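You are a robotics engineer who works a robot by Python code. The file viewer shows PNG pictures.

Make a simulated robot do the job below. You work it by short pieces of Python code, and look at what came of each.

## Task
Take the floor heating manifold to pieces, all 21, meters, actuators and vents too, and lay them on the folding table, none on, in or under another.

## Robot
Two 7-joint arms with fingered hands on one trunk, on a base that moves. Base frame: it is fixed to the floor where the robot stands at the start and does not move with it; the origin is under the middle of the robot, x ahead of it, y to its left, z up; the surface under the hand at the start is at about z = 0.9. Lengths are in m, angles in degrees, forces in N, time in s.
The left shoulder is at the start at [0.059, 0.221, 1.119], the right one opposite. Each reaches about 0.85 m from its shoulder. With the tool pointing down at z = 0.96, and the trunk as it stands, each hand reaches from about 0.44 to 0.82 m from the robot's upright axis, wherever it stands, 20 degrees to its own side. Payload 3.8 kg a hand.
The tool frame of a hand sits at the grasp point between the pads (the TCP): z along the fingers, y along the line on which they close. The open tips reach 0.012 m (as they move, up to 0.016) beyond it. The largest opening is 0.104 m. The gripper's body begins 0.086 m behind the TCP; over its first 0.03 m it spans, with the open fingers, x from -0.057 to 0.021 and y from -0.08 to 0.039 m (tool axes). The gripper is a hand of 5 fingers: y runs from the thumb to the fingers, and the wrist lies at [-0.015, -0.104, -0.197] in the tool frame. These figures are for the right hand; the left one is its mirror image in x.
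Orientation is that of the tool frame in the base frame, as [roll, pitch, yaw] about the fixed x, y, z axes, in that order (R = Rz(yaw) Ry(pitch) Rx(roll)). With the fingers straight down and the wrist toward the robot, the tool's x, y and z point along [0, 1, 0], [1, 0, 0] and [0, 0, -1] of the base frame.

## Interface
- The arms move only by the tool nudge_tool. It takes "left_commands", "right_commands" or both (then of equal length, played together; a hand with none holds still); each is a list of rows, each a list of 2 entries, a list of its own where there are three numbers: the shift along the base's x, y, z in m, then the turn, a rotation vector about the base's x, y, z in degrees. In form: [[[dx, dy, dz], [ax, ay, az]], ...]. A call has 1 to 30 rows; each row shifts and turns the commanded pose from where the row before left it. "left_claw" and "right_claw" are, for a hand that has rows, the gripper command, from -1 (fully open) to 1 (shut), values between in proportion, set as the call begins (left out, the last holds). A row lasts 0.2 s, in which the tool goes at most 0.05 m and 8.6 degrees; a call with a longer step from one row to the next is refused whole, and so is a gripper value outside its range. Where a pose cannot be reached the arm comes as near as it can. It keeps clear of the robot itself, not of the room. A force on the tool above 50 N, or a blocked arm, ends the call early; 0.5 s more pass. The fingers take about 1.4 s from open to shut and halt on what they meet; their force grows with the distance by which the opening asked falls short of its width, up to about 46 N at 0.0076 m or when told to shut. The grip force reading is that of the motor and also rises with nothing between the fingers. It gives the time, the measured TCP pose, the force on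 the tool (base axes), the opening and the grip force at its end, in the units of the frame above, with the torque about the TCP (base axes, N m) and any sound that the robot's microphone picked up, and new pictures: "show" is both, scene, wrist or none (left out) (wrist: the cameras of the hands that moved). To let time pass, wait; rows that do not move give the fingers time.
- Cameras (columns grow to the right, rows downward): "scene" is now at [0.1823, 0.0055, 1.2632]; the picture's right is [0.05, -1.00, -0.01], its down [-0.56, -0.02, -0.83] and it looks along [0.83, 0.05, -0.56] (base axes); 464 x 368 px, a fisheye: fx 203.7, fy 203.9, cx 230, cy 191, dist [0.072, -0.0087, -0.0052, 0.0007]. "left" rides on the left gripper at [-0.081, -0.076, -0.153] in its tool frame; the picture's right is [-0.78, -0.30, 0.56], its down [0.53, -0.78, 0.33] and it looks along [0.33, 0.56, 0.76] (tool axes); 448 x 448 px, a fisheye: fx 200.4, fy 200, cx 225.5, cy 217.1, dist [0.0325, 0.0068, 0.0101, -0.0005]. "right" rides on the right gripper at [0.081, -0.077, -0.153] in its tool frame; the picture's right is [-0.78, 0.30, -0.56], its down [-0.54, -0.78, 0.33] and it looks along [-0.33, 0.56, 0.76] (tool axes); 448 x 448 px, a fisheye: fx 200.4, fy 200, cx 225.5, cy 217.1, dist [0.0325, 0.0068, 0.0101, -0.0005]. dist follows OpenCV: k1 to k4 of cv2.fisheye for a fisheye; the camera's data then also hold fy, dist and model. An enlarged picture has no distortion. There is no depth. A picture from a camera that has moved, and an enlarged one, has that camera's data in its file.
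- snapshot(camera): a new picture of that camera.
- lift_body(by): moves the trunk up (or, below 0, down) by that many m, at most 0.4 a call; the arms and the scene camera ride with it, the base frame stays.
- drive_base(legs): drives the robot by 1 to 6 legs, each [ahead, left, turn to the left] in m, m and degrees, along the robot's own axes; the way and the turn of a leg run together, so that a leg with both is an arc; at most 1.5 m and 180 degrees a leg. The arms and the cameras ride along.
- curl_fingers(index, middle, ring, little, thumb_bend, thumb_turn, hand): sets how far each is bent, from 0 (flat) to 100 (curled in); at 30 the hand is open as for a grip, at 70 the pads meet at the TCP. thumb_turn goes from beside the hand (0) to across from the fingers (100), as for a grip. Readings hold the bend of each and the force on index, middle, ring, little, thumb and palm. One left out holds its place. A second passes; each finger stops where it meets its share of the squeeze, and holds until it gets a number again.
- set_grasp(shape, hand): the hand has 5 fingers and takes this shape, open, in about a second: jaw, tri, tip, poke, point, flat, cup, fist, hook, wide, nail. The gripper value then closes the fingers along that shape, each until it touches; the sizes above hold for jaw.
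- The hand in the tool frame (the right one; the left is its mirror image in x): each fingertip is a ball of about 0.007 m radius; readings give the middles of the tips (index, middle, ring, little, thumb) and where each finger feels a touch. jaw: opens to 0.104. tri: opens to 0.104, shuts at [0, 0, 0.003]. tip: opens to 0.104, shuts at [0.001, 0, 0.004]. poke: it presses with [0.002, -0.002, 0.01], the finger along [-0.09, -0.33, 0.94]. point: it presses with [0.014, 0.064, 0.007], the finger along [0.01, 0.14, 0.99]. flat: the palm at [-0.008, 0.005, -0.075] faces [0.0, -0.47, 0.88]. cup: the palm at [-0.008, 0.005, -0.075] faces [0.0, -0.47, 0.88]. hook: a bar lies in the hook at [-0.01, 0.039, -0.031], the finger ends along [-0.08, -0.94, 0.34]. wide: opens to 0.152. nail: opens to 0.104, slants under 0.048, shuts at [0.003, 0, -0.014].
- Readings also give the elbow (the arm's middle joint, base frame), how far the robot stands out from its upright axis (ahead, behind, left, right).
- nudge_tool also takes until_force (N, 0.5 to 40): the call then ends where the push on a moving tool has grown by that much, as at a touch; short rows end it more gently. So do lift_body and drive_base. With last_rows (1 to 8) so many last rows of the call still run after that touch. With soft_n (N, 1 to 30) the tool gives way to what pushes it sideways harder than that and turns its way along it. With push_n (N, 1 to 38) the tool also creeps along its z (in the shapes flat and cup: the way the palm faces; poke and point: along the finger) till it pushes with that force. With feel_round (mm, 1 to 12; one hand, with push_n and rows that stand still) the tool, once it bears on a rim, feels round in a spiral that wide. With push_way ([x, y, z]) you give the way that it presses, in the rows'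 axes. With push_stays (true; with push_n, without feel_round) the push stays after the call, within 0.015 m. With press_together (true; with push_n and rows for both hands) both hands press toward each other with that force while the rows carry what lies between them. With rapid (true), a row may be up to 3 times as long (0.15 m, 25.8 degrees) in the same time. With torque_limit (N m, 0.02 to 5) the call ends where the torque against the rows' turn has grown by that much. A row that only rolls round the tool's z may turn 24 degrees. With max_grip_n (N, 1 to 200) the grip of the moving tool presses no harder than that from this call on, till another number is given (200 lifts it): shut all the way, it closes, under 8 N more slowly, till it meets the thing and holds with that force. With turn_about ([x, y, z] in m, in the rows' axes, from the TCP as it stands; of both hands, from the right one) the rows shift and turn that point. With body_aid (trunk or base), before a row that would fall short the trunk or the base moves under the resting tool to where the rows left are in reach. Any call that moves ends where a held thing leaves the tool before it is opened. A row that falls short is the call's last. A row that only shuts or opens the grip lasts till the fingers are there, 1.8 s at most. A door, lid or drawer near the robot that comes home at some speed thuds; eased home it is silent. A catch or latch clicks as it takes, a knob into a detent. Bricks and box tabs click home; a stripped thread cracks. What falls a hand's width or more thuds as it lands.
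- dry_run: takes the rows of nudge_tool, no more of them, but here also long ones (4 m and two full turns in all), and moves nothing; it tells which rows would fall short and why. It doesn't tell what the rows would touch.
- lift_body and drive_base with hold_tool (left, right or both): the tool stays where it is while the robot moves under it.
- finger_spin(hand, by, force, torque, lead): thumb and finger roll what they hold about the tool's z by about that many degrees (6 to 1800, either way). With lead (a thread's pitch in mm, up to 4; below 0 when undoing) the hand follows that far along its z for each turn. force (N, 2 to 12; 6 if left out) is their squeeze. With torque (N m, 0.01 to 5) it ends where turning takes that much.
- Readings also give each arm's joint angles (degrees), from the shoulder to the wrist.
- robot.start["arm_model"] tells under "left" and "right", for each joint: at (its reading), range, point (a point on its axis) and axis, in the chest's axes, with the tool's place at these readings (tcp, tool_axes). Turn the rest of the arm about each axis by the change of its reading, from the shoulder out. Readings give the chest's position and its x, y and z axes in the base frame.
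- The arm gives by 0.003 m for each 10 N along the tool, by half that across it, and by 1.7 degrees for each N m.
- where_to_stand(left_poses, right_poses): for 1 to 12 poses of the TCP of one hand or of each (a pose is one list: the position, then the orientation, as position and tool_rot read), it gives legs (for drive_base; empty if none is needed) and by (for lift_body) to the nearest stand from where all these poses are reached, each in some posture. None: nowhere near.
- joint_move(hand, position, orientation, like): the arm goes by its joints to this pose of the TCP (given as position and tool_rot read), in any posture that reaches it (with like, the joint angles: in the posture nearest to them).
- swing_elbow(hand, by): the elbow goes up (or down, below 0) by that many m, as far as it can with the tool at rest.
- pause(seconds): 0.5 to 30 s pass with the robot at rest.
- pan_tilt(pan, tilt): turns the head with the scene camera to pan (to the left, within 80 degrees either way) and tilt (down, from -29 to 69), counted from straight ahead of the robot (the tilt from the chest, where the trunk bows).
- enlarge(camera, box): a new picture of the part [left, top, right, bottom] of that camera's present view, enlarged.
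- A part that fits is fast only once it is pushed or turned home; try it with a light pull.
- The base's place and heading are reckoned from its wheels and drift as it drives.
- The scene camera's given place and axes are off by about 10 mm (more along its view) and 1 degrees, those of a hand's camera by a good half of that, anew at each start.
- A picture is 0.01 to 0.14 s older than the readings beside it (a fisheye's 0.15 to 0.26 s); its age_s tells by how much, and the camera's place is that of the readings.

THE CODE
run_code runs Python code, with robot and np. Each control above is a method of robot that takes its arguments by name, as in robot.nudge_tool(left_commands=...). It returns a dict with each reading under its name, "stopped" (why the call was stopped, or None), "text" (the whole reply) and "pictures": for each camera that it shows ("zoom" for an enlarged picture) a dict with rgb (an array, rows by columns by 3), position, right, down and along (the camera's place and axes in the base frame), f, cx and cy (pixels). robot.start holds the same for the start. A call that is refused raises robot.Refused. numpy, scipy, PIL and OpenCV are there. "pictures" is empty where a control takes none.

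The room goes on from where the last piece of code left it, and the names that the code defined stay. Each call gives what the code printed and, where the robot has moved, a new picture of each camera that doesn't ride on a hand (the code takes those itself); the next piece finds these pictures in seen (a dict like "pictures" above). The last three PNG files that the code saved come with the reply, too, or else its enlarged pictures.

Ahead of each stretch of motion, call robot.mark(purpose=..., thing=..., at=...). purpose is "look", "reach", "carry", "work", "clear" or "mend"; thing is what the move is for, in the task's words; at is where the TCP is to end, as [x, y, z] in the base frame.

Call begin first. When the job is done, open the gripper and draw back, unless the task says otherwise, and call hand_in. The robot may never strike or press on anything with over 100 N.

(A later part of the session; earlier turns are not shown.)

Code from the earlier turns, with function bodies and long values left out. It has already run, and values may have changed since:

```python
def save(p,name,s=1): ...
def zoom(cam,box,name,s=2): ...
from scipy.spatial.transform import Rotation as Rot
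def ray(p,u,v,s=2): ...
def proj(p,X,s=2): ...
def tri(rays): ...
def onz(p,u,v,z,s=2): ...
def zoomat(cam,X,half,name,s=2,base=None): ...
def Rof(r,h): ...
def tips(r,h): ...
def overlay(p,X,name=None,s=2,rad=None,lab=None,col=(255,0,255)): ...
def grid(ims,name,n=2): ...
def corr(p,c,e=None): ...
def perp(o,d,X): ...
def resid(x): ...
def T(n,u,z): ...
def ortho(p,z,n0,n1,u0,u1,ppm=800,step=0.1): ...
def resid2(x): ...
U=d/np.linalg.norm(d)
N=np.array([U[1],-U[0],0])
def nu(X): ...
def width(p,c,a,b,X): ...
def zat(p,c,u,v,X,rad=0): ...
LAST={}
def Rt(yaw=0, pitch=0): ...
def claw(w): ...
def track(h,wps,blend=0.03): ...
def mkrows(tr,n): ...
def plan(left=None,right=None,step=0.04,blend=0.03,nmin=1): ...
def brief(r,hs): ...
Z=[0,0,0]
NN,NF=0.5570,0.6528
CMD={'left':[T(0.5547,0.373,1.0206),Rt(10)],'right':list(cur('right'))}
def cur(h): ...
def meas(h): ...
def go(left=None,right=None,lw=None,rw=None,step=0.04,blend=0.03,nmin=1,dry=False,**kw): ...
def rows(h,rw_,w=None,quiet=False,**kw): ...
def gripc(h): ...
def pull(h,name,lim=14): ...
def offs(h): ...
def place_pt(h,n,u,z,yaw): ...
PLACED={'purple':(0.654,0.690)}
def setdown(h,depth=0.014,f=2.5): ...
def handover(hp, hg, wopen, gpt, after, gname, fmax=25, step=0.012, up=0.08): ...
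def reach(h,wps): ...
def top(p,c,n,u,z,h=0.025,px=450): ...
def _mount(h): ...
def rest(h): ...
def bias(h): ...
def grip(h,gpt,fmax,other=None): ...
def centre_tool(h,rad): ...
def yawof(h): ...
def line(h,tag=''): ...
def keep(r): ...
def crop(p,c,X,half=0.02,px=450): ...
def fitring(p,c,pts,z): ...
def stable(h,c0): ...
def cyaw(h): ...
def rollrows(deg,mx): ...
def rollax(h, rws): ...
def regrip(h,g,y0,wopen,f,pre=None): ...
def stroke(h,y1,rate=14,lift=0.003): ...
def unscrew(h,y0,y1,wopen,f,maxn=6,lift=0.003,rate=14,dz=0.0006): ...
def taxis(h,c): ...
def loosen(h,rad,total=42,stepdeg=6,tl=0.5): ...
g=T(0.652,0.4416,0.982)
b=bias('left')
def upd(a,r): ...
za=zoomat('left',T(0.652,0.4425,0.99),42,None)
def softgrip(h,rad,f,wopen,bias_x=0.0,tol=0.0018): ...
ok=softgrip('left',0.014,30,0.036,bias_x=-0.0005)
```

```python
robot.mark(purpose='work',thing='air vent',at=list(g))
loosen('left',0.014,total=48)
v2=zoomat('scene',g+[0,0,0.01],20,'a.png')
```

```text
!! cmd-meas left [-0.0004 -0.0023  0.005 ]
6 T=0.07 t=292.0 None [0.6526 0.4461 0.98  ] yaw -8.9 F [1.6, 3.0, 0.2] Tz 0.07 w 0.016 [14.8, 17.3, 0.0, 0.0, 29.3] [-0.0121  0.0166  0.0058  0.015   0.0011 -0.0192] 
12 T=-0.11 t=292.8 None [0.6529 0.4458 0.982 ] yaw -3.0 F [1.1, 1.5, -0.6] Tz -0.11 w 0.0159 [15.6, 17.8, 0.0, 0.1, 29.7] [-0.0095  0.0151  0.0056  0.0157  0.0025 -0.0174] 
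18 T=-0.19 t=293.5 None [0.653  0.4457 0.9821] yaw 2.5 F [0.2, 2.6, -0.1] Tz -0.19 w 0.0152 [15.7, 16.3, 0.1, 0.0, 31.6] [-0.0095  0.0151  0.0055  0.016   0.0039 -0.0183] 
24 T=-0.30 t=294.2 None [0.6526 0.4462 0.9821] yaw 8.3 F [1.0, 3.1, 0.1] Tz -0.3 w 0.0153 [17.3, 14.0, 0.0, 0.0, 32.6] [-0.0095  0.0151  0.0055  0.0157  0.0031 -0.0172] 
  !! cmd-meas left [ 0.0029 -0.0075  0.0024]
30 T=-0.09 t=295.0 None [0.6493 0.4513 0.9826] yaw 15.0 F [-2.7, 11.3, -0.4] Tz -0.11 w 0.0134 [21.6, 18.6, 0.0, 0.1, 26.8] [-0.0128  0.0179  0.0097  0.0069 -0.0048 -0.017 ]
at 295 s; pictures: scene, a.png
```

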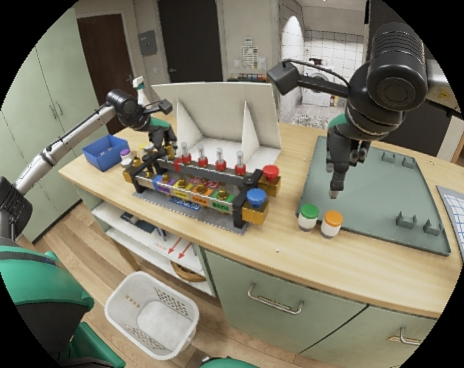

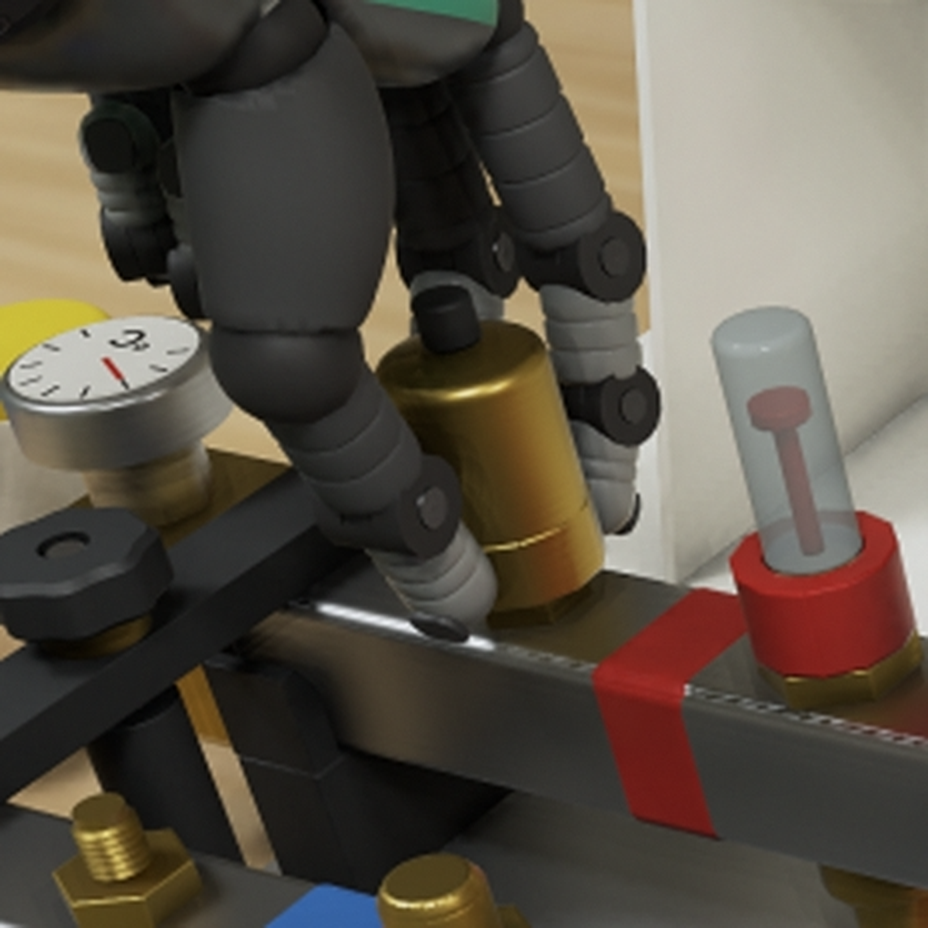

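```python
r=rows('left',[(Z,Z)]*3,w=0.036,max_grip_n=8,quiet=True); line('left')
za=zoomat('left',T(0.652,0.4425,0.985),38,None)
top(za,'l',0.652,0.4435,0.9835,h=0.03,px=900).save('b.png')
```

```text
!! cmd-meas left [ 0.0015 -0.0067  0.0037]
 t=297.4 None [0.6507 0.4505 0.9813] yaw 14.9 F [0.0, -0.1, -0.5] Tz -0.02 w 0.0366 [0.1, 0.0, 0.0, 0.1, 0.0] [-0.0091  0.025   0.0087  0.0245  0.0004 -0.0257]
at 297 s; pictures: scene, b.png
```

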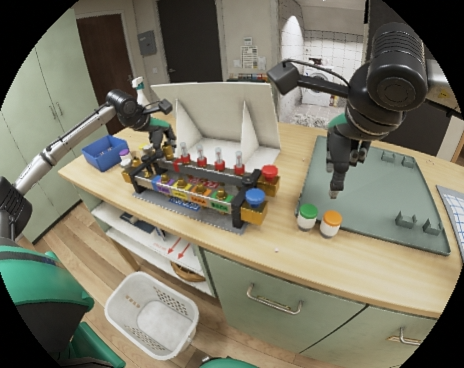

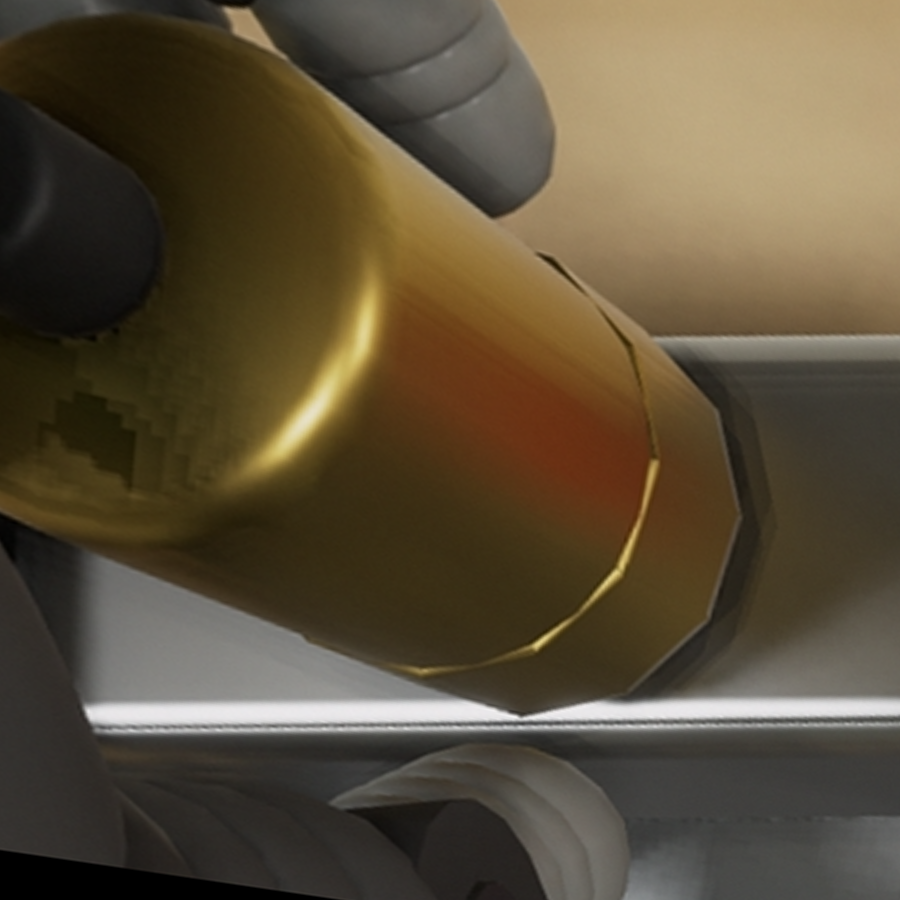

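```python
CMD['left'][0]=rest('left')[0]
r=go(left=[(T(0.652,0.4448,0.982),Rt(12))],step=0.02,nmin=3)
ok=softgrip('left',0.014,14,0.036,bias_x=0)
if ok:
    for i in range(3):
        r=rows('left',[(Z,[0,0,5])]*3,quiet=True,torque_limit=0.3); c=centre_tool('left',0.014); line('left','T=%.2f'%taxis('left',c))
        if r['stopped'] or abs(taxis('left',c))>0.1: break
```

```text
t=298.2 stop=None
  left nuz=[0.6571 0.4401 0.9815] yaw=11.9 F=[-0.4, -0.7, 0.6] T=[0.0, 0.0, 0.0] w=0.0366 gf=0.0 ff=[0.0, 0.0, 0.1, 0.0, 0.0, 0.1]
  left joints allow a turn about the tool's z of: [100.0, -140.0]
  !! cmd-meas left [-0.0051  0.0047  0.0005]
  !! cmd-meas left [-0.0036  0.0051 -0.0021]
soft c=[ 0.0052 -0.0037  0.0004] t=300.1 None [0.6556 0.4397 0.9841] yaw 11.9 F [0.1, -2.0, -0.4] Tz -0.02 w 0.0201 [2.7, 2.7, 0.0, 0.1, 4.3] [-0.0089  0.0102  0.0081  0.0159 -0.0007 -0.0227] 
  !! cmd-meas left [-0.0033  0.005  -0.0021]
  !! cmd-meas left [-0.0038  0.0051 -0.0017]
soft c=[ 0.0002 -0.0003  0.0005] t=303.5 None [0.6521 0.4443 0.9837] yaw 11.9 F [1.3, -0.8, -0.3] Tz 0.01 w 0.0225 [4.7, 3.2, 0.1, 0.0, 6.5] [-0.0091  0.0173  0.0085  0.0178  0.0001 -0.0203] 
  !! cmd-meas left [-0.004   0.0053 -0.0017]
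firm c=[-0.0007  0.     -0.0003] t=304.2 None [0.6523 0.4441 0.9837] yaw 11.9 F [1.6, 0.7, -0.8] Tz -0.02 w 0.021 [7.3, 5.7, 0.0, 0.0, 12.3] [-0.0102  0.0167  0.0091  0.0165  0.0004 -0.0191] 
  !! cmd-meas left [-0.0034  0.0052 -0.0007]
T=-0.01 t=305.3 None [0.6518 0.4441 0.9827] yaw 27.0 F [2.1, -1.0, 0.8] Tz -0.01 w 0.0206 [9.1, 6.1, 0.0, 0.1, 13.2] [-0.0106  0.0176  0.01    0.0162 -0.0008 -0.0188] 
  !! cmd-meas left [-0.0037  0.005  -0.001 ]
T=-0.02 t=306.2 None [0.652  0.4443 0.983 ] yaw 41.9 F [-0.9, 1.0, 0.4] Tz -0.02 w 0.0203 [8.8, 6.2, 0.1, 0.0, 13.6] [-0.0092  0.0165  0.01    0.0162 -0.0008 -0.0188] 
  !! cmd-meas left [-0.0039  0.0051 -0.0009]
T=-0.05 t=307.1 None [0.6522 0.4443 0.9829] yaw 56.9 F [-0.5, 2.6, 0.7] Tz -0.05 w 0.0202 [9.0, 7.0, 0.1, 0.1, 13.4] [-0.0092  0.0165  0.01    0.0162 -0.0008 -0.0188]
at 307 s; pictures: scene
```

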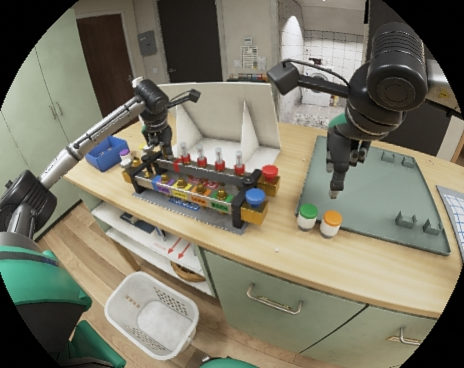

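```python
CMD['left'][0]=T(0.652,0.4443,0.983)
def strokes(h,y0,y1,wopen,f,done,test_from,maxn=12,lift=0.003,rate=15,pitch=0.0015,first=None,verbose=False,ymax=None):
    lifted=0.0
    for i in range(maxn):
        F=np.array(LAST[h+'_ft_force'])*[1,1,0]
        d=np.clip(F*0.0002,-0.0012,0.0012)*(np.linalg.norm(F)>2)+[0,0,-lifted+pitch*(y1-y0)/360]
        pre=[(d,Z),(Z,Z)] if not(first and i==0) else [(Z,Z),(Z,Z)]+first
        r=rows(h,pre+rollax(h,rollrows(y0-cyaw(h),20)),w=wopen,quiet=True)
        if r['stopped']: line(h,'back'); return None,done
        r=rows(h,[(Z,Z)]*4,w=0,max_grip_n=f,quiet=True)
        tp=np.array(r[h+'_fingertips']); 
        if verbose or i==0: line(h,'grip')
        if r['stopped'] or r[h+'_gripper_width']<0.006: line(h,'grip!'); return None,done
        r=rows(h,rollax(h,rollrows(y1-cyaw(h),rate)),quiet=True); done+=y1-y0; line(h,'turn %d'%done); lifted=0
        if r['stopped'] or r[h+'_gripper_width']<0.006 or np.hypot(*r[h+'_ft_force'][:2])>10 or abs(r[h+'_torque'][2])>0.13: return None,done
        if done>=test_from:
            z0=meas(h)[0][2]
            r=rows(h,[([0,0,lift/2],Z)]*2+[(Z,Z)]*2,quiet=True); mf=r.get(h+'_mean force'); lifted=lift; print('   pull',mf,'dz %.4f'%(meas(h)[0][2]-z0))
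            if mf[2]>-1.5: return True,done
    return False,done
free,done=strokes('left',-68,80,0.040,9,72,1420,maxn=11,first=[([0,0,0.011],Z)]*2); print(free,done)
v2=zoomat('scene',g+[0,0,0.01],20,'a.png')
```

```text
grip t=313.5 None [0.6518 0.4443 1.0034] yaw -68.0 F [-1.0, -1.6, 0.7] Tz -0.02 w 0.0191 [5.4, 3.7, 0.0, 0.1, 8.2] [-0.01    0.0158  0.0088  0.018   0.0009 -0.0186] 
turn 220 t=316.1 None [0.6526 0.4458 1.0051] yaw 79.8 F [2.1, -0.7, 0.0] Tz -0.01 w 0.0193 [6.4, 4.0, 0.0, 0.0, 8.2] [-0.0088  0.016   0.0092  0.0169 -0.0016 -0.0204] 
turn 368 t=324.4 None [0.6528 0.4452 1.0055] yaw 79.7 F [1.2, -0.5, -0.3] Tz -0.03 w 0.0198 [7.3, 4.1, 0.1, 0.1, 9.4] [-0.0089  0.016   0.009   0.0167 -0.001  -0.0205] 
turn 516 t=332.8 None [0.652  0.4446 1.0068] yaw 80.1 F [1.6, -1.6, 0.9] Tz -0.04 w 0.021 [5.1, 4.7, 0.1, 0.0, 8.6] [-0.01    0.0164  0.0087  0.0165  0.0002 -0.0205] 
turn 664 t=341.0 None [0.652  0.445  1.0073] yaw 80.0 F [0.9, 0.8, 2.1] Tz 0.0 w 0.0198 [5.4, 5.3, 0.0, 0.1, 8.5] [-0.0093  0.0162  0.009   0.0163  0.0011 -0.0197] 
turn 812 t=349.2 None [0.6533 0.4451 1.0075] yaw 80.1 F [0.9, -1.7, -0.9] Tz -0.03 w 0.0197 [4.4, 4.5, 0.1, 0.0, 9.4] [-0.0086  0.0162  0.0087  0.0159  0.0006 -0.0201] 
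turn 960 t=357.5 None [0.6528 0.4442 1.0093] yaw 79.8 F [-2.6, 0.4, 1.6] Tz -0.02 w 0.0205 [3.4, 5.8, 0.1, 0.0, 9.4] [-0.0086  0.0174  0.0077  0.0177  0.0005 -0.0189] 
turn 1108 t=365.6 None [0.6535 0.4452 1.0085] yaw 79.9 F [2.8, -0.5, 0.4] Tz -0.01 w 0.0207 [5.8, 4.5, 0.0, 0.1, 7.9] [-0.0085  0.016   0.0095  0.0174  0.0004 -0.0202] 
turn 1256 t=374.0 None [0.653  0.4454 1.01  ] yaw 80.1 F [-1.1, 1.4, 1.3] Tz -0.02 w 0.0212 [3.9, 5.3, 0.0, 0.0, 7.6] [-0.0096  0.0171  0.0078  0.0169  0.0013 -0.0199] 
turn 1404 t=382.0 None [0.6522 0.4449 1.0101] yaw 80.1 F [1.8, 1.7, -0.8] Tz -0.05 w 0.0209 [4.9, 5.7, 0.0, 0.0, 7.1] [-0.0094  0.0159  0.0085  0.015   0.0014 -0.0209] 
turn 1552 t=390.2 None [0.6528 0.4454 1.0106] yaw 80.1 F [-1.5, 0.1, -0.1] Tz 0.01 w 0.02 [4.3, 3.3, 0.0, 0.0, 8.1] [-0.009   0.0175  0.0093  0.016   0.0011 -0.0205] 
   pull [-1.12, 0.18, -0.78] dz 0.0027
True 1552
at 391 s; pictures: scene, a.png
```

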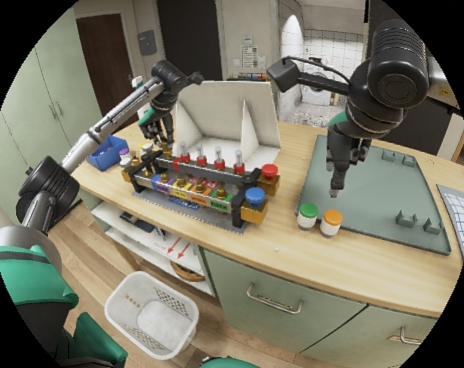

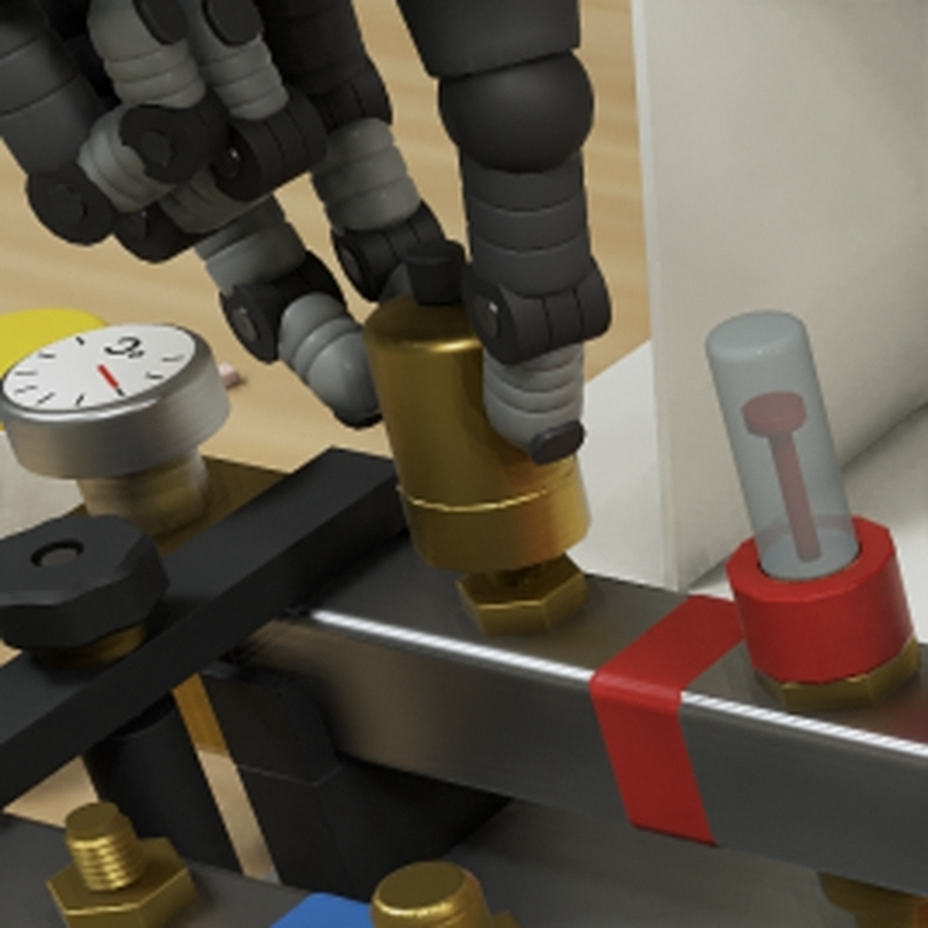

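```python
pp,Rp=T(0.581,0.695,0.940),Rt(15)
robot.mark(purpose='carry',thing='air vent',at=list(pp-[0,0,0.008]))
r=rows('left',[([0,0,0.003],Z)]+[([0,0,0.005],Z)]*2,until_force=4,quiet=True); line('left')
if not r['stopped']:
    W=[(T(0.648,0.446,1.065),Rt(70)),(T(0.59,0.64,1.06),Rt(20)),(pp+[0,0,0.075],Rp),(pp,Rp)]
    if go(left=W,dry=True):
        r=go(left=W,blend=0.02,step=0.035)
        ok=setdown('left',0.014,3)
        zb=zoomat('left',pp-[0,0,0.01],80,'b.png'); zc=zoomat('scene',pp,22,'c.png')
```

```text
t=392.3 None [0.6524 0.4453 1.0277] yaw 79.8 F [-1.0, 0.0, -0.7] Tz 0.03 w 0.0206 [5.0, 3.1, 0.0, 0.0, 7.3] [-0.0094  0.0176  0.0085  0.0161 -0.0001 -0.0203] 
['every row is in reach']
t=396.0 stop=None
  left nuz=[0.581  0.6955 0.9398] yaw=15.1 F=[0.9, -0.1, -0.8] T=[0.01, 0.02, 0.0] w=0.0192 gf=9.1 ff=[5.5, 3.0, 0.1, 0.1, 7.8, 0.0]
  left_touch: [[-0.0064, 0.0127, 0.0048], [0.0068, 0.0107, 0.0039], -, -, [-0.0003, -0.0151, 0.0034]] | left joints allow a turn about the tool's z of: [20.0, -110.0]
  down left [0.5811 0.6961 0.9325] touch [1.1, 0.8, -0.4] [0.5809 0.6914 0.9282]
at 398 s; pictures: scene, b.png, c.png
```

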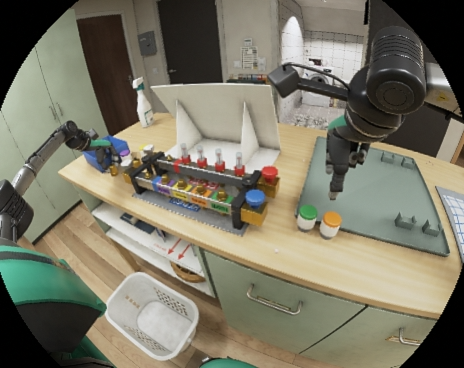

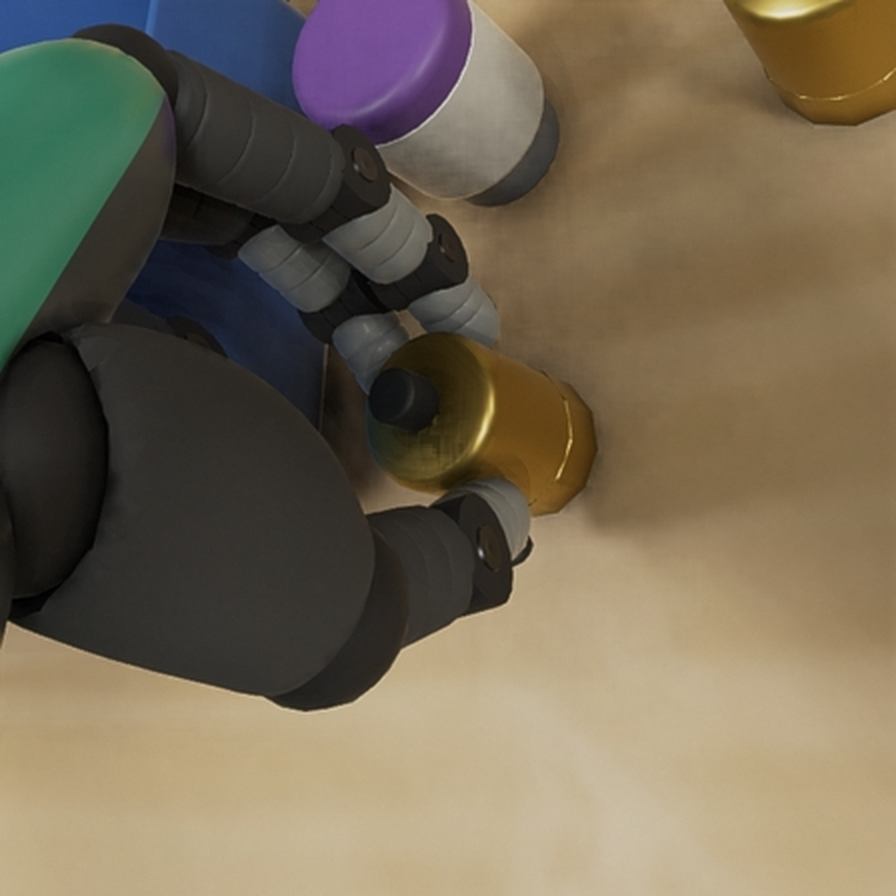

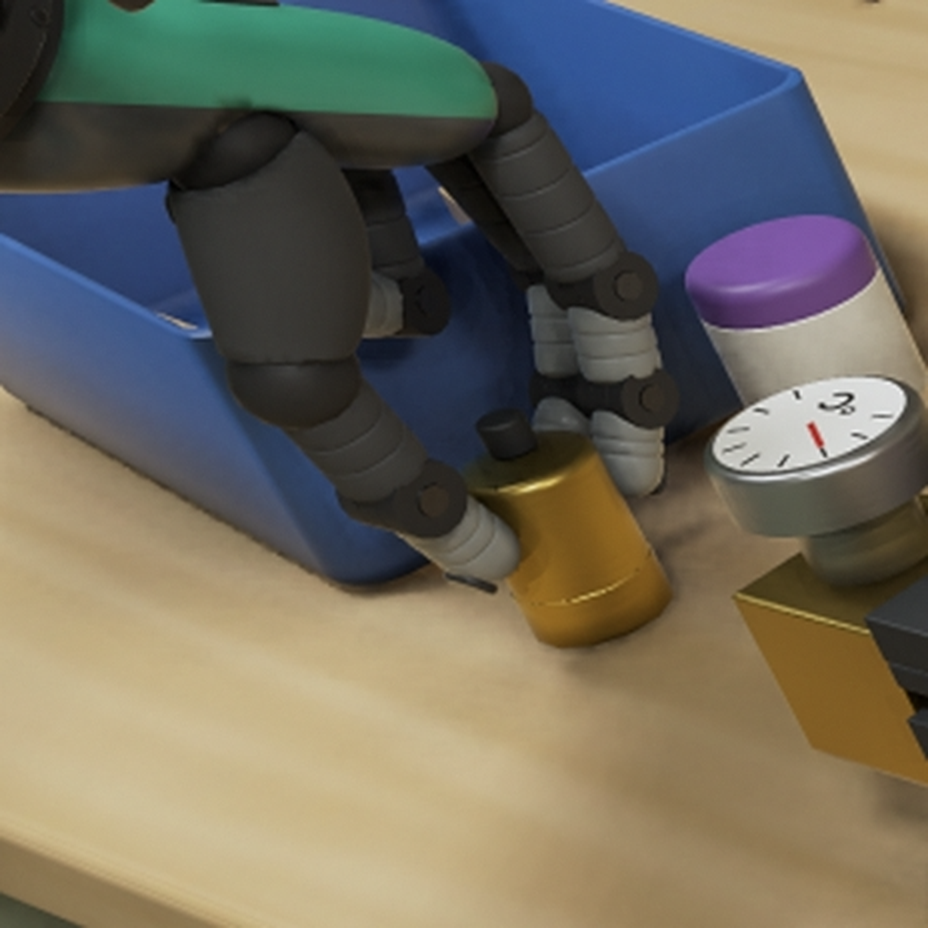

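```python
PLACED['ventF']=(0.581,0.695)
robot.mark(purpose='clear',thing='air vent',at=list(cur('left')[0]+[0,0,0.1]))
r=rows('left',[(Z,Z)]*3,w=0.042,quiet=True)
robot.mark(purpose='reach',thing='flow meter',at=list(T(0.653,0.378,0.986)))
p=cur('left')[0]
r=go(left=[(p+[0,0,0.115],None),(T(0.653,0.378,1.06),Rt(-15)),(T(0.653,0.378,1.035),Rt(-15))],step=0.035,blend=0.02)
print(nu(cur('left')[0]),nu(rest('left')[0]))
za=zoomat('left',T(0.653,0.378,0.995),36,'a.png')
top(za,'l',0.653,0.378,0.991,h=0.03,px=900).save('b.png')
```

```text
t=403.6 stop=None
  left nuz=[0.651  0.3774 1.0346] yaw=-15.2 F=[-0.4, 1.0, -0.1] T=[0.01, -0.04, 0.04] w=0.0425 gf=0.2 ff=[0.0, 0.1, 0.0, 0.1, 0.1, 0.1]
  left joints allow a turn about the tool's z of: [80.0, -160.0]
[0.653 0.378 1.035] [0.6512 0.379  1.0354]
at 404 s; pictures: scene, a.png, b.png
```

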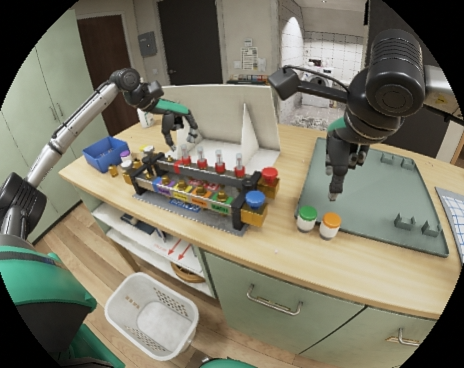

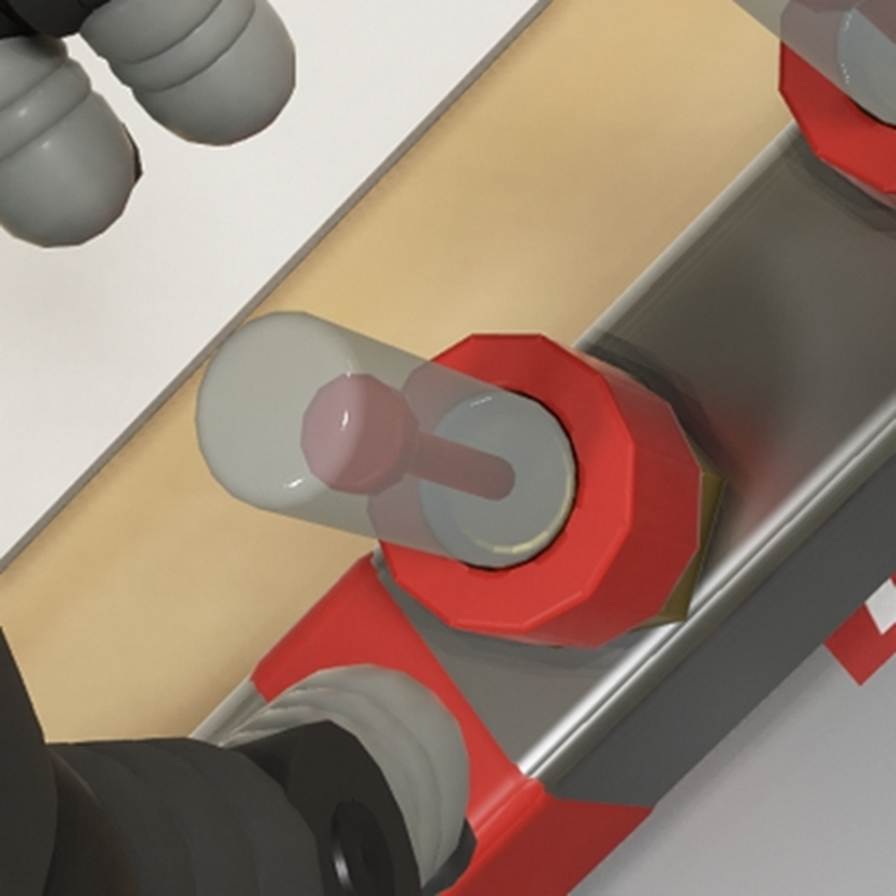

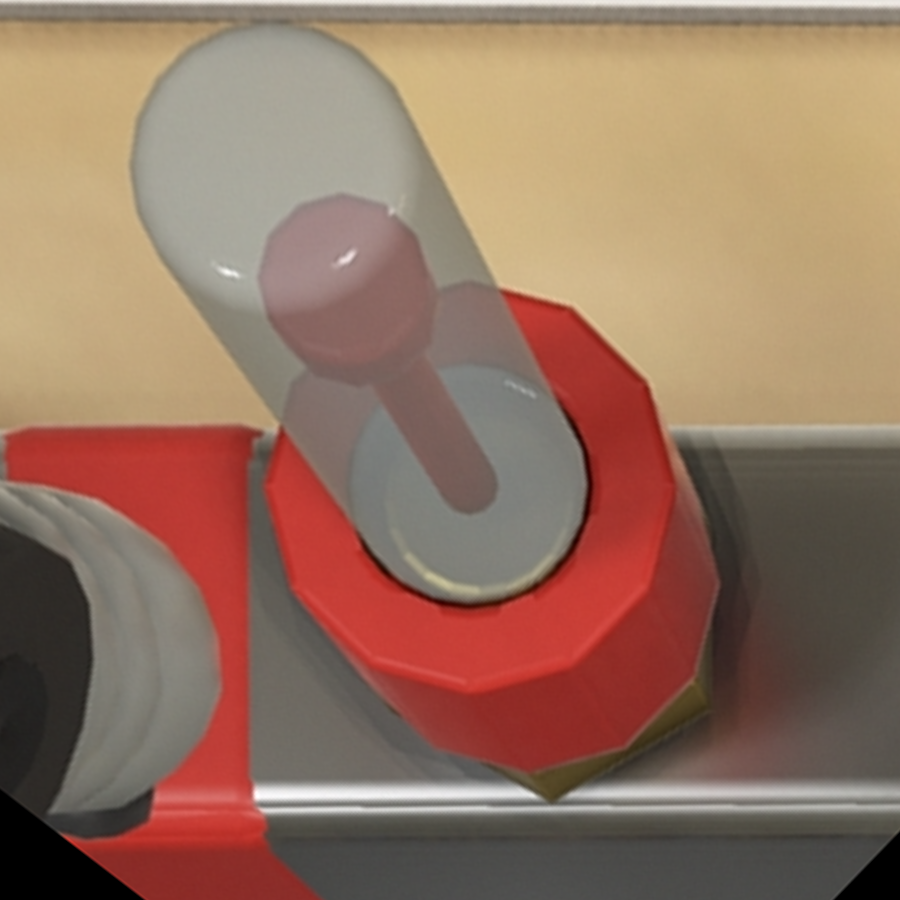

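```python
g=T(0.652,0.3772,0.986)
r=go(left=[(g,Rt(-15))],step=0.016)
ok=softgrip('left',0.013,22,0.036,bias_x=0)
if ok:
    robot.mark(purpose='work',thing='flow meter',at=list(g+[0,0,0.025]))
    r=rows('left',[([0,0,0.001],Z)]*12,until_force=16); line('left')
v2=zoomat('scene',g+[0,0,0.01],20,'a.png')
```

```text
t=404.8 stop=None
  left nuz=[0.6529 0.3783 0.9868] yaw=-15.2 F=[0.1, -0.1, 0.6] T=[0.0, 0.01, 0.0] w=0.0425 gf=0.1 ff=[0.0, 0.1, 0.0, 0.0, 0.0, 0.0]
  left joints allow a turn about the tool's z of: [90.0, -170.0]
soft c=[-0.0011 -0.0008  0.0007] t=407.0 None [0.6534 0.3794 0.9853] yaw -15.2 F [1.4, -1.5, -0.5] Tz 0.02 w 0.0222 [4.2, 4.1, 0.0, 0.0, 5.8] [-0.0087  0.0168  0.0089  0.0156 -0.0001 -0.0199] 
firm c=[-0.0023  0.0007 -0.0012] t=407.8 None [0.6525 0.3786 0.9865] yaw -15.1 F [2.0, -0.1, 0.1] Tz 0.1 w 0.0179 [11.9, 13.4, 0.0, 0.1, 20.9] [-0.0087  0.0168  0.0077  0.0149 -0.0003 -0.0165] 
t=410.4 stop=None
  left nuz=[0.653  0.3777 0.9967] yaw=-15.3 F=[1.6, 1.7, -1.6] T=[0.02, -0.05, -0.07] w=0.0172 gf=22.0 ff=[11.5, 9.9, 0.0, 0.1, 21.2, 0.0]
  left_touch: [[-0.0079, 0.0117, 0.004], [0.0064, 0.0102, 0.0051], -, -, [0.0001, -0.013, 0.0032]] | left joints allow a turn about the tool's z of: [90.0, -170.0] | heard: pop
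 t=410.4 None [0.653  0.3777 0.9967] yaw -15.3 F [1.6, 1.7, -1.6] Tz -0.07 w 0.0172 [11.5, 9.9, 0.0, 0.1, 21.2] [-0.0096  0.0156  0.0084  0.0153 -0.0003 -0.0165] pop
at 410 s; pictures: scene, a.png
```

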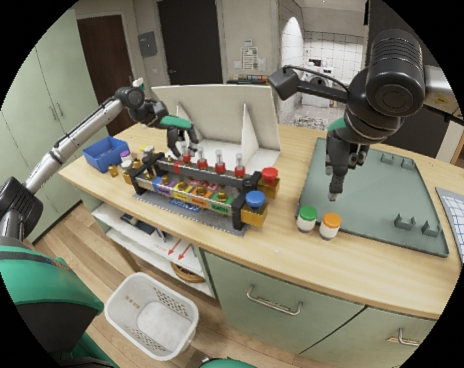

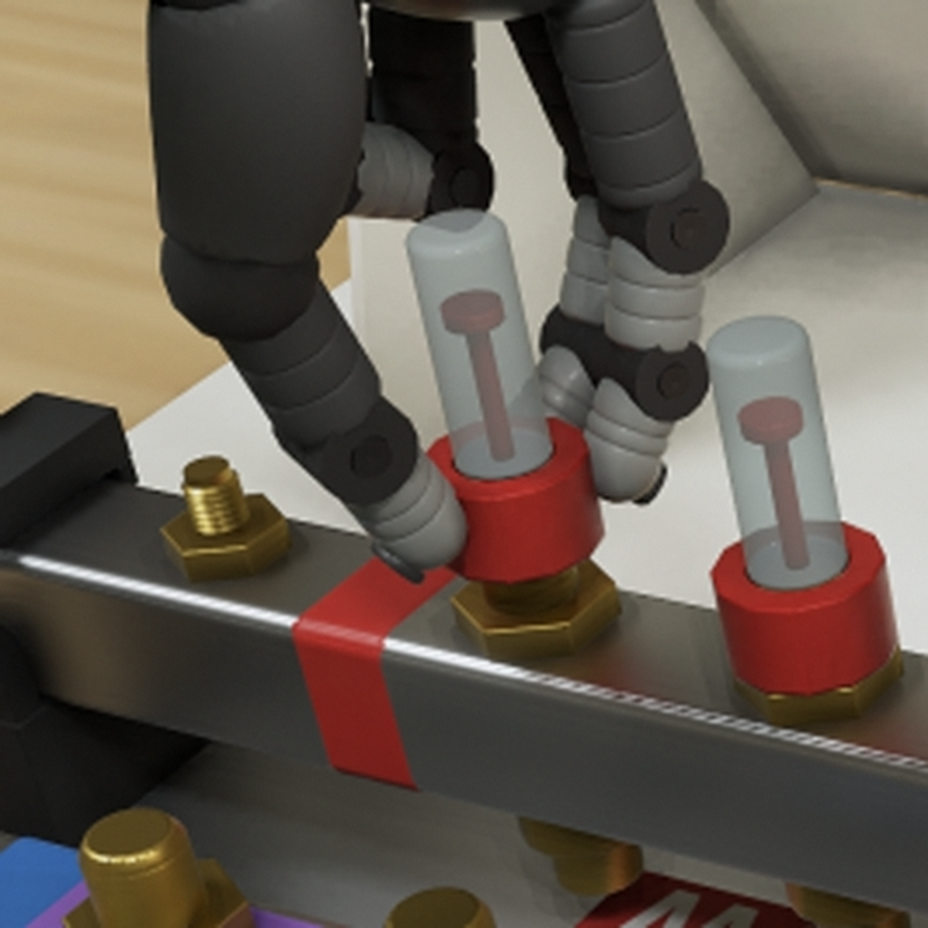

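```python
def handsph(h,shape,w):
    S=[]
    def chain(pts):
        for (a,ra),(b,rb) in zip(pts[:-1],pts[1:]):
            for t in np.linspace(0,1,5): S.append([*(np.array(a)*(1-t)+np.array(b)*t),ra*(1-t)+rb*t])
    xs={'tri':[-.0085,.0085],'tip':[0.],'jaw':[-.006,.011,.028,.043]}[shape]
    for x in xs: chain([((x,w/2+.006,.0035),.0075),((x,w/2+.011,-.014),.009),((x,w/2+.016,-.038),.010),((x,.025,-.078),.012)])
    chain([((0,-w/2-.007,.003),.008),((0,-w/2-.021,-.014),.0115),((0,-w/2-.036,-.045),.012),((0,-.05,-.08),.021),((0,-.06,-.11),.022)])
    cur_={'tri':[(.027,-.042),(.043,-.049)],'tip':[(.011,-.037),(.027,-.042),(.043,-.049)],'jaw':[]}[shape]
    for x,z in cur_: chain([((x,.025,-.078),.011),((x,.031,z),.009),((x,.005,z),.009),((x-.003,-.007,z-.02),.008)])
    S=np.array(S)
    if h=='right': S[:,0]*=-1
    return S
CYL={'purple':(0.654,0.690,.0195,0.956),'yellow':(0.7165,0.638,.0195,0.956),'green':(0.602,0.021,.0195,.956),'orange':(0.600,-0.032,.0195,.956),
'ventN':(0.642,0.611,.014,.942),'ventNc':(0.642,0.611,.005,.952),'ventF':(0.581,0.695,.014,.942),'ventFc':(0.581,0.695,.005,.952),
'thN':(0.555,0.531,.0185,1.0),'thF':(0.651,0.531,.0185,1.0),'blue':(NN,0.131,.019,1.0),'red':(NF,0.131,.019,1.0),'knobL':(0.604,0.496,.0145,.994),'knobR':(0.605,0.166,.0145,.994),
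'm2':(0.652,0.321,.0075,1.03),'m3':(0.652,0.265,.0075,1.03),'m4':(0.652,0.21,.0075,1.03)}
BOX={'blockN':(0.536,0.574,0.11,0.553,0.972),'blockF':(0.632,0.671,0.11,0.553,0.972),'bluebox':(0.565,0.74,0.745,0.95,0.968),'tray':(0.622,1.12,-0.375,0.056,0.913),'clampL':(0.53,0.68,0.486,0.506,0.98),'clampR':(0.53,0.68,0.156,0.176,0.98)}
def clear(h,shape,w,n,u,z,yaw,skip=()):
    S=handsph(h,shape,w); X=T(n,u,z)+S[:,:3]@Rt(yaw).T; X=np.stack([X@N,X@U,X[:,2]],1); o={}
    for k,(a,b,r_,zt) in CYL.items():
        if k not in skip: o[k]=(np.hypot(np.maximum(np.hypot(X[:,0]-a,X[:,1]-b)-r_,0),np.maximum(X[:,2]-zt,0))-S[:,3]).min()
    for k,(a0,a1,b0,b1,zt) in BOX.items():
        if k not in skip: o[k]=(np.sqrt(np.maximum(np.maximum(a0-X[:,0],X[:,0]-a1),0)**2+np.maximum(np.maximum(b0-X[:,1],X[:,1]-b1),0)**2+np.maximum(X[:,2]-zt,0)**2)-S[:,3]).min()
    return [(k,round(float(v)*1000)) for k,v in sorted(o.items(),key=lambda x:x[1])[:3]]
for n_,u_,y_ in[(0.574,0.595,0),(0.574,0.595,-15),(0.574,0.642,0),(0.574,0.642,-15),(0.508,0.585,0)]:
    print(n_,u_,y_,clear('left','tri',0.04,n_,u_,0.913,y_))
```

```text
0.574 0.595 0 [('ventN', 11), ('ventNc', 18), ('blockN', 27)]
0.574 0.595 -15 [('ventN', 13), ('ventNc', 17), ('blockF', 25)]
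0.574 0.642 0 [('ventFc', 2), ('ventF', 9), ('ventN', 17)]
0.574 0.642 -15 [('ventFc', 6), ('ventF', 11), ('purple', 14)]
0.508 0.585 0 [('blockN', 12), ('thN', 18), ('clampL', 59)]
at 410 s; pictures: none, as the robot has not moved
```

```python
def carry(h,name,n,u,zc,yaw,zs,lift=(0.004,0.006,0.008),via=None,over=0.075,f=2.5):
    pp,Rp=T(n,u,zc+0.007),Rt(yaw)
    robot.mark(purpose='carry',thing=name,at=list(T(n,u,zc)))
    if lift:
        r=rows(h,[([0,0,d],Z) for d in lift],quiet=True)
        if r['stopped']: line(h,'lift!'); return False
    p=cur(h)[0]; d=pp-p; d[2]=0; d/=np.linalg.norm(d)
    W=[(np.array([p[0],p[1],zs]),None)]+(via or [])+[(np.array([pp[0],pp[1],zs])-d*0.03,Rp),(pp+[0,0,over],Rp),(pp,Rp)]
    if not go(**{h:W},dry=True): return False
    r=go(**{h:W},blend=0.02,step=0.035)
    if r['stopped']: return False
    return setdown(h,0.014,f)
def leave(h,name,wopen,nxt,W,up=0.11,at=None,step=0.035,w2=None):
    robot.mark(purpose='clear',thing=name,at=list(cur(h)[0]+[0,0,up]))
    r=rows(h,[(Z,Z)]*3,w=wopen,quiet=True)
    if nxt: robot.mark(purpose='reach',thing=nxt,at=list(W[-1][0] if at is None else at))
    p=cur(h)[0]
    return go(**{h:[(p+[0,0,up],None)]+W},step=step,blend=0.02)
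if carry('left','flow meter',0.574,0.592,0.9135,-10,1.045):
    CYL['m1']=(0.574,0.592,.0075,.957); CYL['m1c']=(0.574,0.592,.0135,.918)
    zb=zoomat('left',T(0.574,0.592,0.92),70,'b.png')
    r=leave('left','flow meter',0.042,'flow meter',[(T(0.64,0.36,1.06),Rt(-15)),(T(0.652,0.321,1.06),Rt(-15)),(T(0.652,0.321,1.035),Rt(-15))],up=0.125,at=T(0.652,0.321,0.986))
    print(nu(cur('left')[0]),nu(rest('left')[0]))
    za=zoomat('left',T(0.652,0.321,0.995),36,None)
    top(za,'l',0.652,0.321,0.991,h=0.03,px=600).save('a.png')
    zc=zoomat('scene',T(0.6,0.63,0.94),28,'c.png')
```

```text
['every row is in reach']
t=414.0 stop=None
  left nuz=[0.5731 0.5928 0.9177] yaw=-10.0 F=[0.5, 0.4, -0.7] T=[-0.02, -0.01, 0.02] w=0.0166 gf=22.3 ff=[11.8, 9.0, 0.1, 0.0, 20.9, 0.0]
  left_touch: [[-0.0084, 0.0124, 0.0035], [0.006, 0.011, 0.0037], -, -, [-0.0016, -0.0135, 0.0029]] | left joints allow a turn about the tool's z of: [40.0, -170.0]
  down left [0.5728 0.5926 0.9136] touch [-0.9, 0.5, 1.3] [0.5708 0.5879 0.9108]
t=420.5 stop=None
  left nuz=[0.6505 0.3196 1.0353] yaw=-14.9 F=[0.1, 0.4, -0.3] T=[0.0, -0.04, 0.01] w=0.0420 gf=0.0 ff=[0.0, 0.0, 0.1, 0.0, 0.0, 0.1]
  left joints allow a turn about the tool's z of: [90.0, -160.0]
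[0.652 0.321 1.035] [0.649  0.3192 1.0349]
at 421 s; pictures: scene, b.png, a.png, c.png
```

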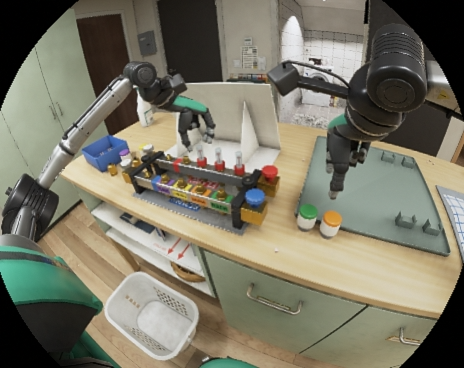

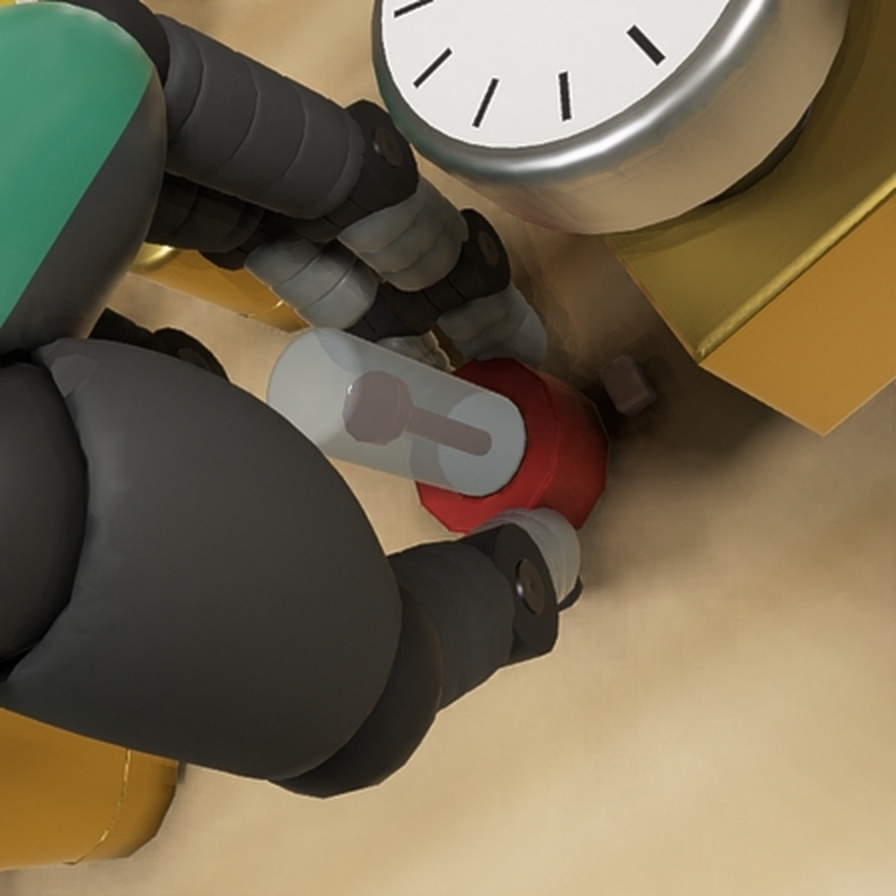

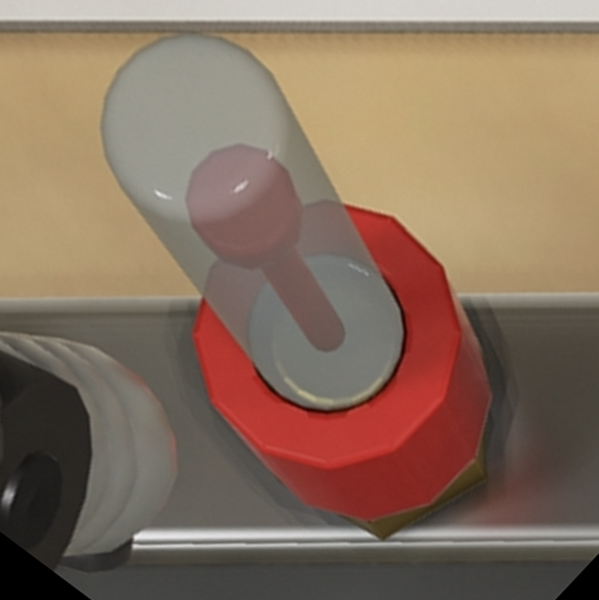

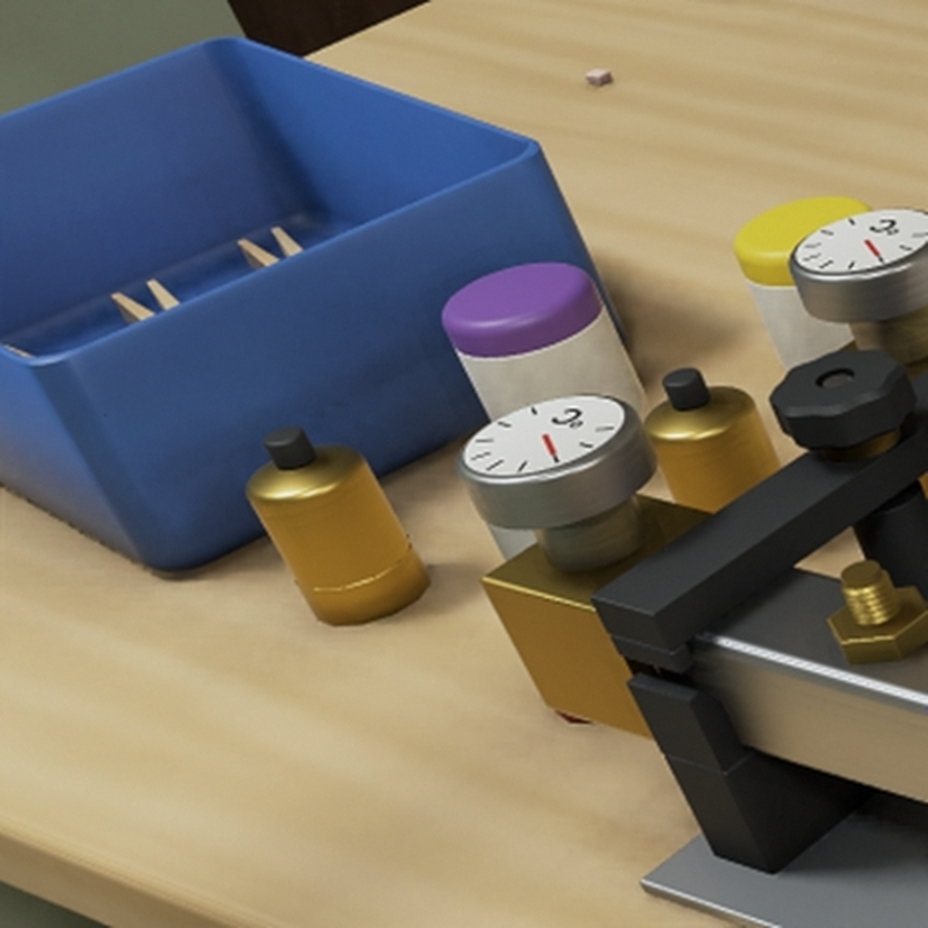

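```python
def pullfirm(h,name,lim=18):
    robot.mark(purpose='work',thing=name,at=list(cur(h)[0]+[0,0,0.026]))
    r=rows(h,[([0,0,0.0012],Z)]*8+[([0,0,0.004],Z)]*4,until_force=lim,quiet=True); line(h,'pull')
    return r['stopped'] is None and r[h+'_gripper_width']>0.008 and r[h+'_ft_force'][2]>-4
g=T(0.651,0.3203,0.986)
r=go(left=[(g,Rt(-15))],step=0.016)
if softgrip('left',0.013,22,0.036,tol=0.0022) and pullfirm('left','flow meter'):
    del CYL['m2']
    r=keep(robot.set_grasp(shape='tri',hand='right'))
    pp,Rp=T(0.574,0.639,0.9205),Rt(-15)
    robot.mark(purpose='carry',thing='flow meter',at=list(pp-[0,0,0.007]))
    p=cur('left')[0]
    Lw=[(np.array([p[0],p[1],1.045]),None),(T(0.58,0.61,1.045),Rp),(pp+[0,0,0.075],Rp),(pp,Rp)]
    Rw=[(T(0.63,0.15,1.065),Rt(15)),(T(0.6525,0.2085,1.06),Rt(15)),(T(0.6525,0.2085,1.035),Rt(15))]
    if go(left=Lw,right=Rw,dry=True):
        r=go(left=Lw,right=Rw,rw=0.042,blend=0.02,step=0.035)
        ok=setdown('left')
        za=zoomat('right',T(0.6525,0.2085,0.995),36,None)
        top(za,'r',0.6525,0.2085,0.991,h=0.03,px=600).save('a.png'); print(nu(cur('right')[0]),nu(rest('right')[0]))
        zb=zoomat('left',pp,80,'b.png')
```

```text
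t=421.7 stop=None
  left nuz=[0.6465 0.3203 0.9867] yaw=-15.0 F=[0.0, 0.1, 1.0] T=[0.0, -0.02, -0.01] w=0.0420 gf=0.1 ff=[0.0, 0.0, 0.0, 0.1, 0.0, 0.1]
  left joints allow a turn about the tool's z of: [100.0, -180.0]
soft c=[0.0045 0.0041 0.001 ] t=424.0 None [0.6494 0.3192 0.9865] yaw -15.0 F [0.0, -0.2, 0.0] Tz -0.02 w 0.0242 [2.6, 2.6, 0.0, 0.1, 4.0] [-0.0087  0.0185  0.0088  0.0232 -0.0003 -0.0148] 
soft c=[-0.0026  0.      0.0009] t=427.8 None [0.6534 0.3234 0.9862] yaw -14.8 F [2.3, 0.4, 0.1] Tz 0.01 w 0.0204 [3.6, 2.0, 0.0, 0.1, 4.0] [-0.0092  0.0183  0.0081  0.0162  0.0001 -0.0192]
at 429 s; pictures: scene
```

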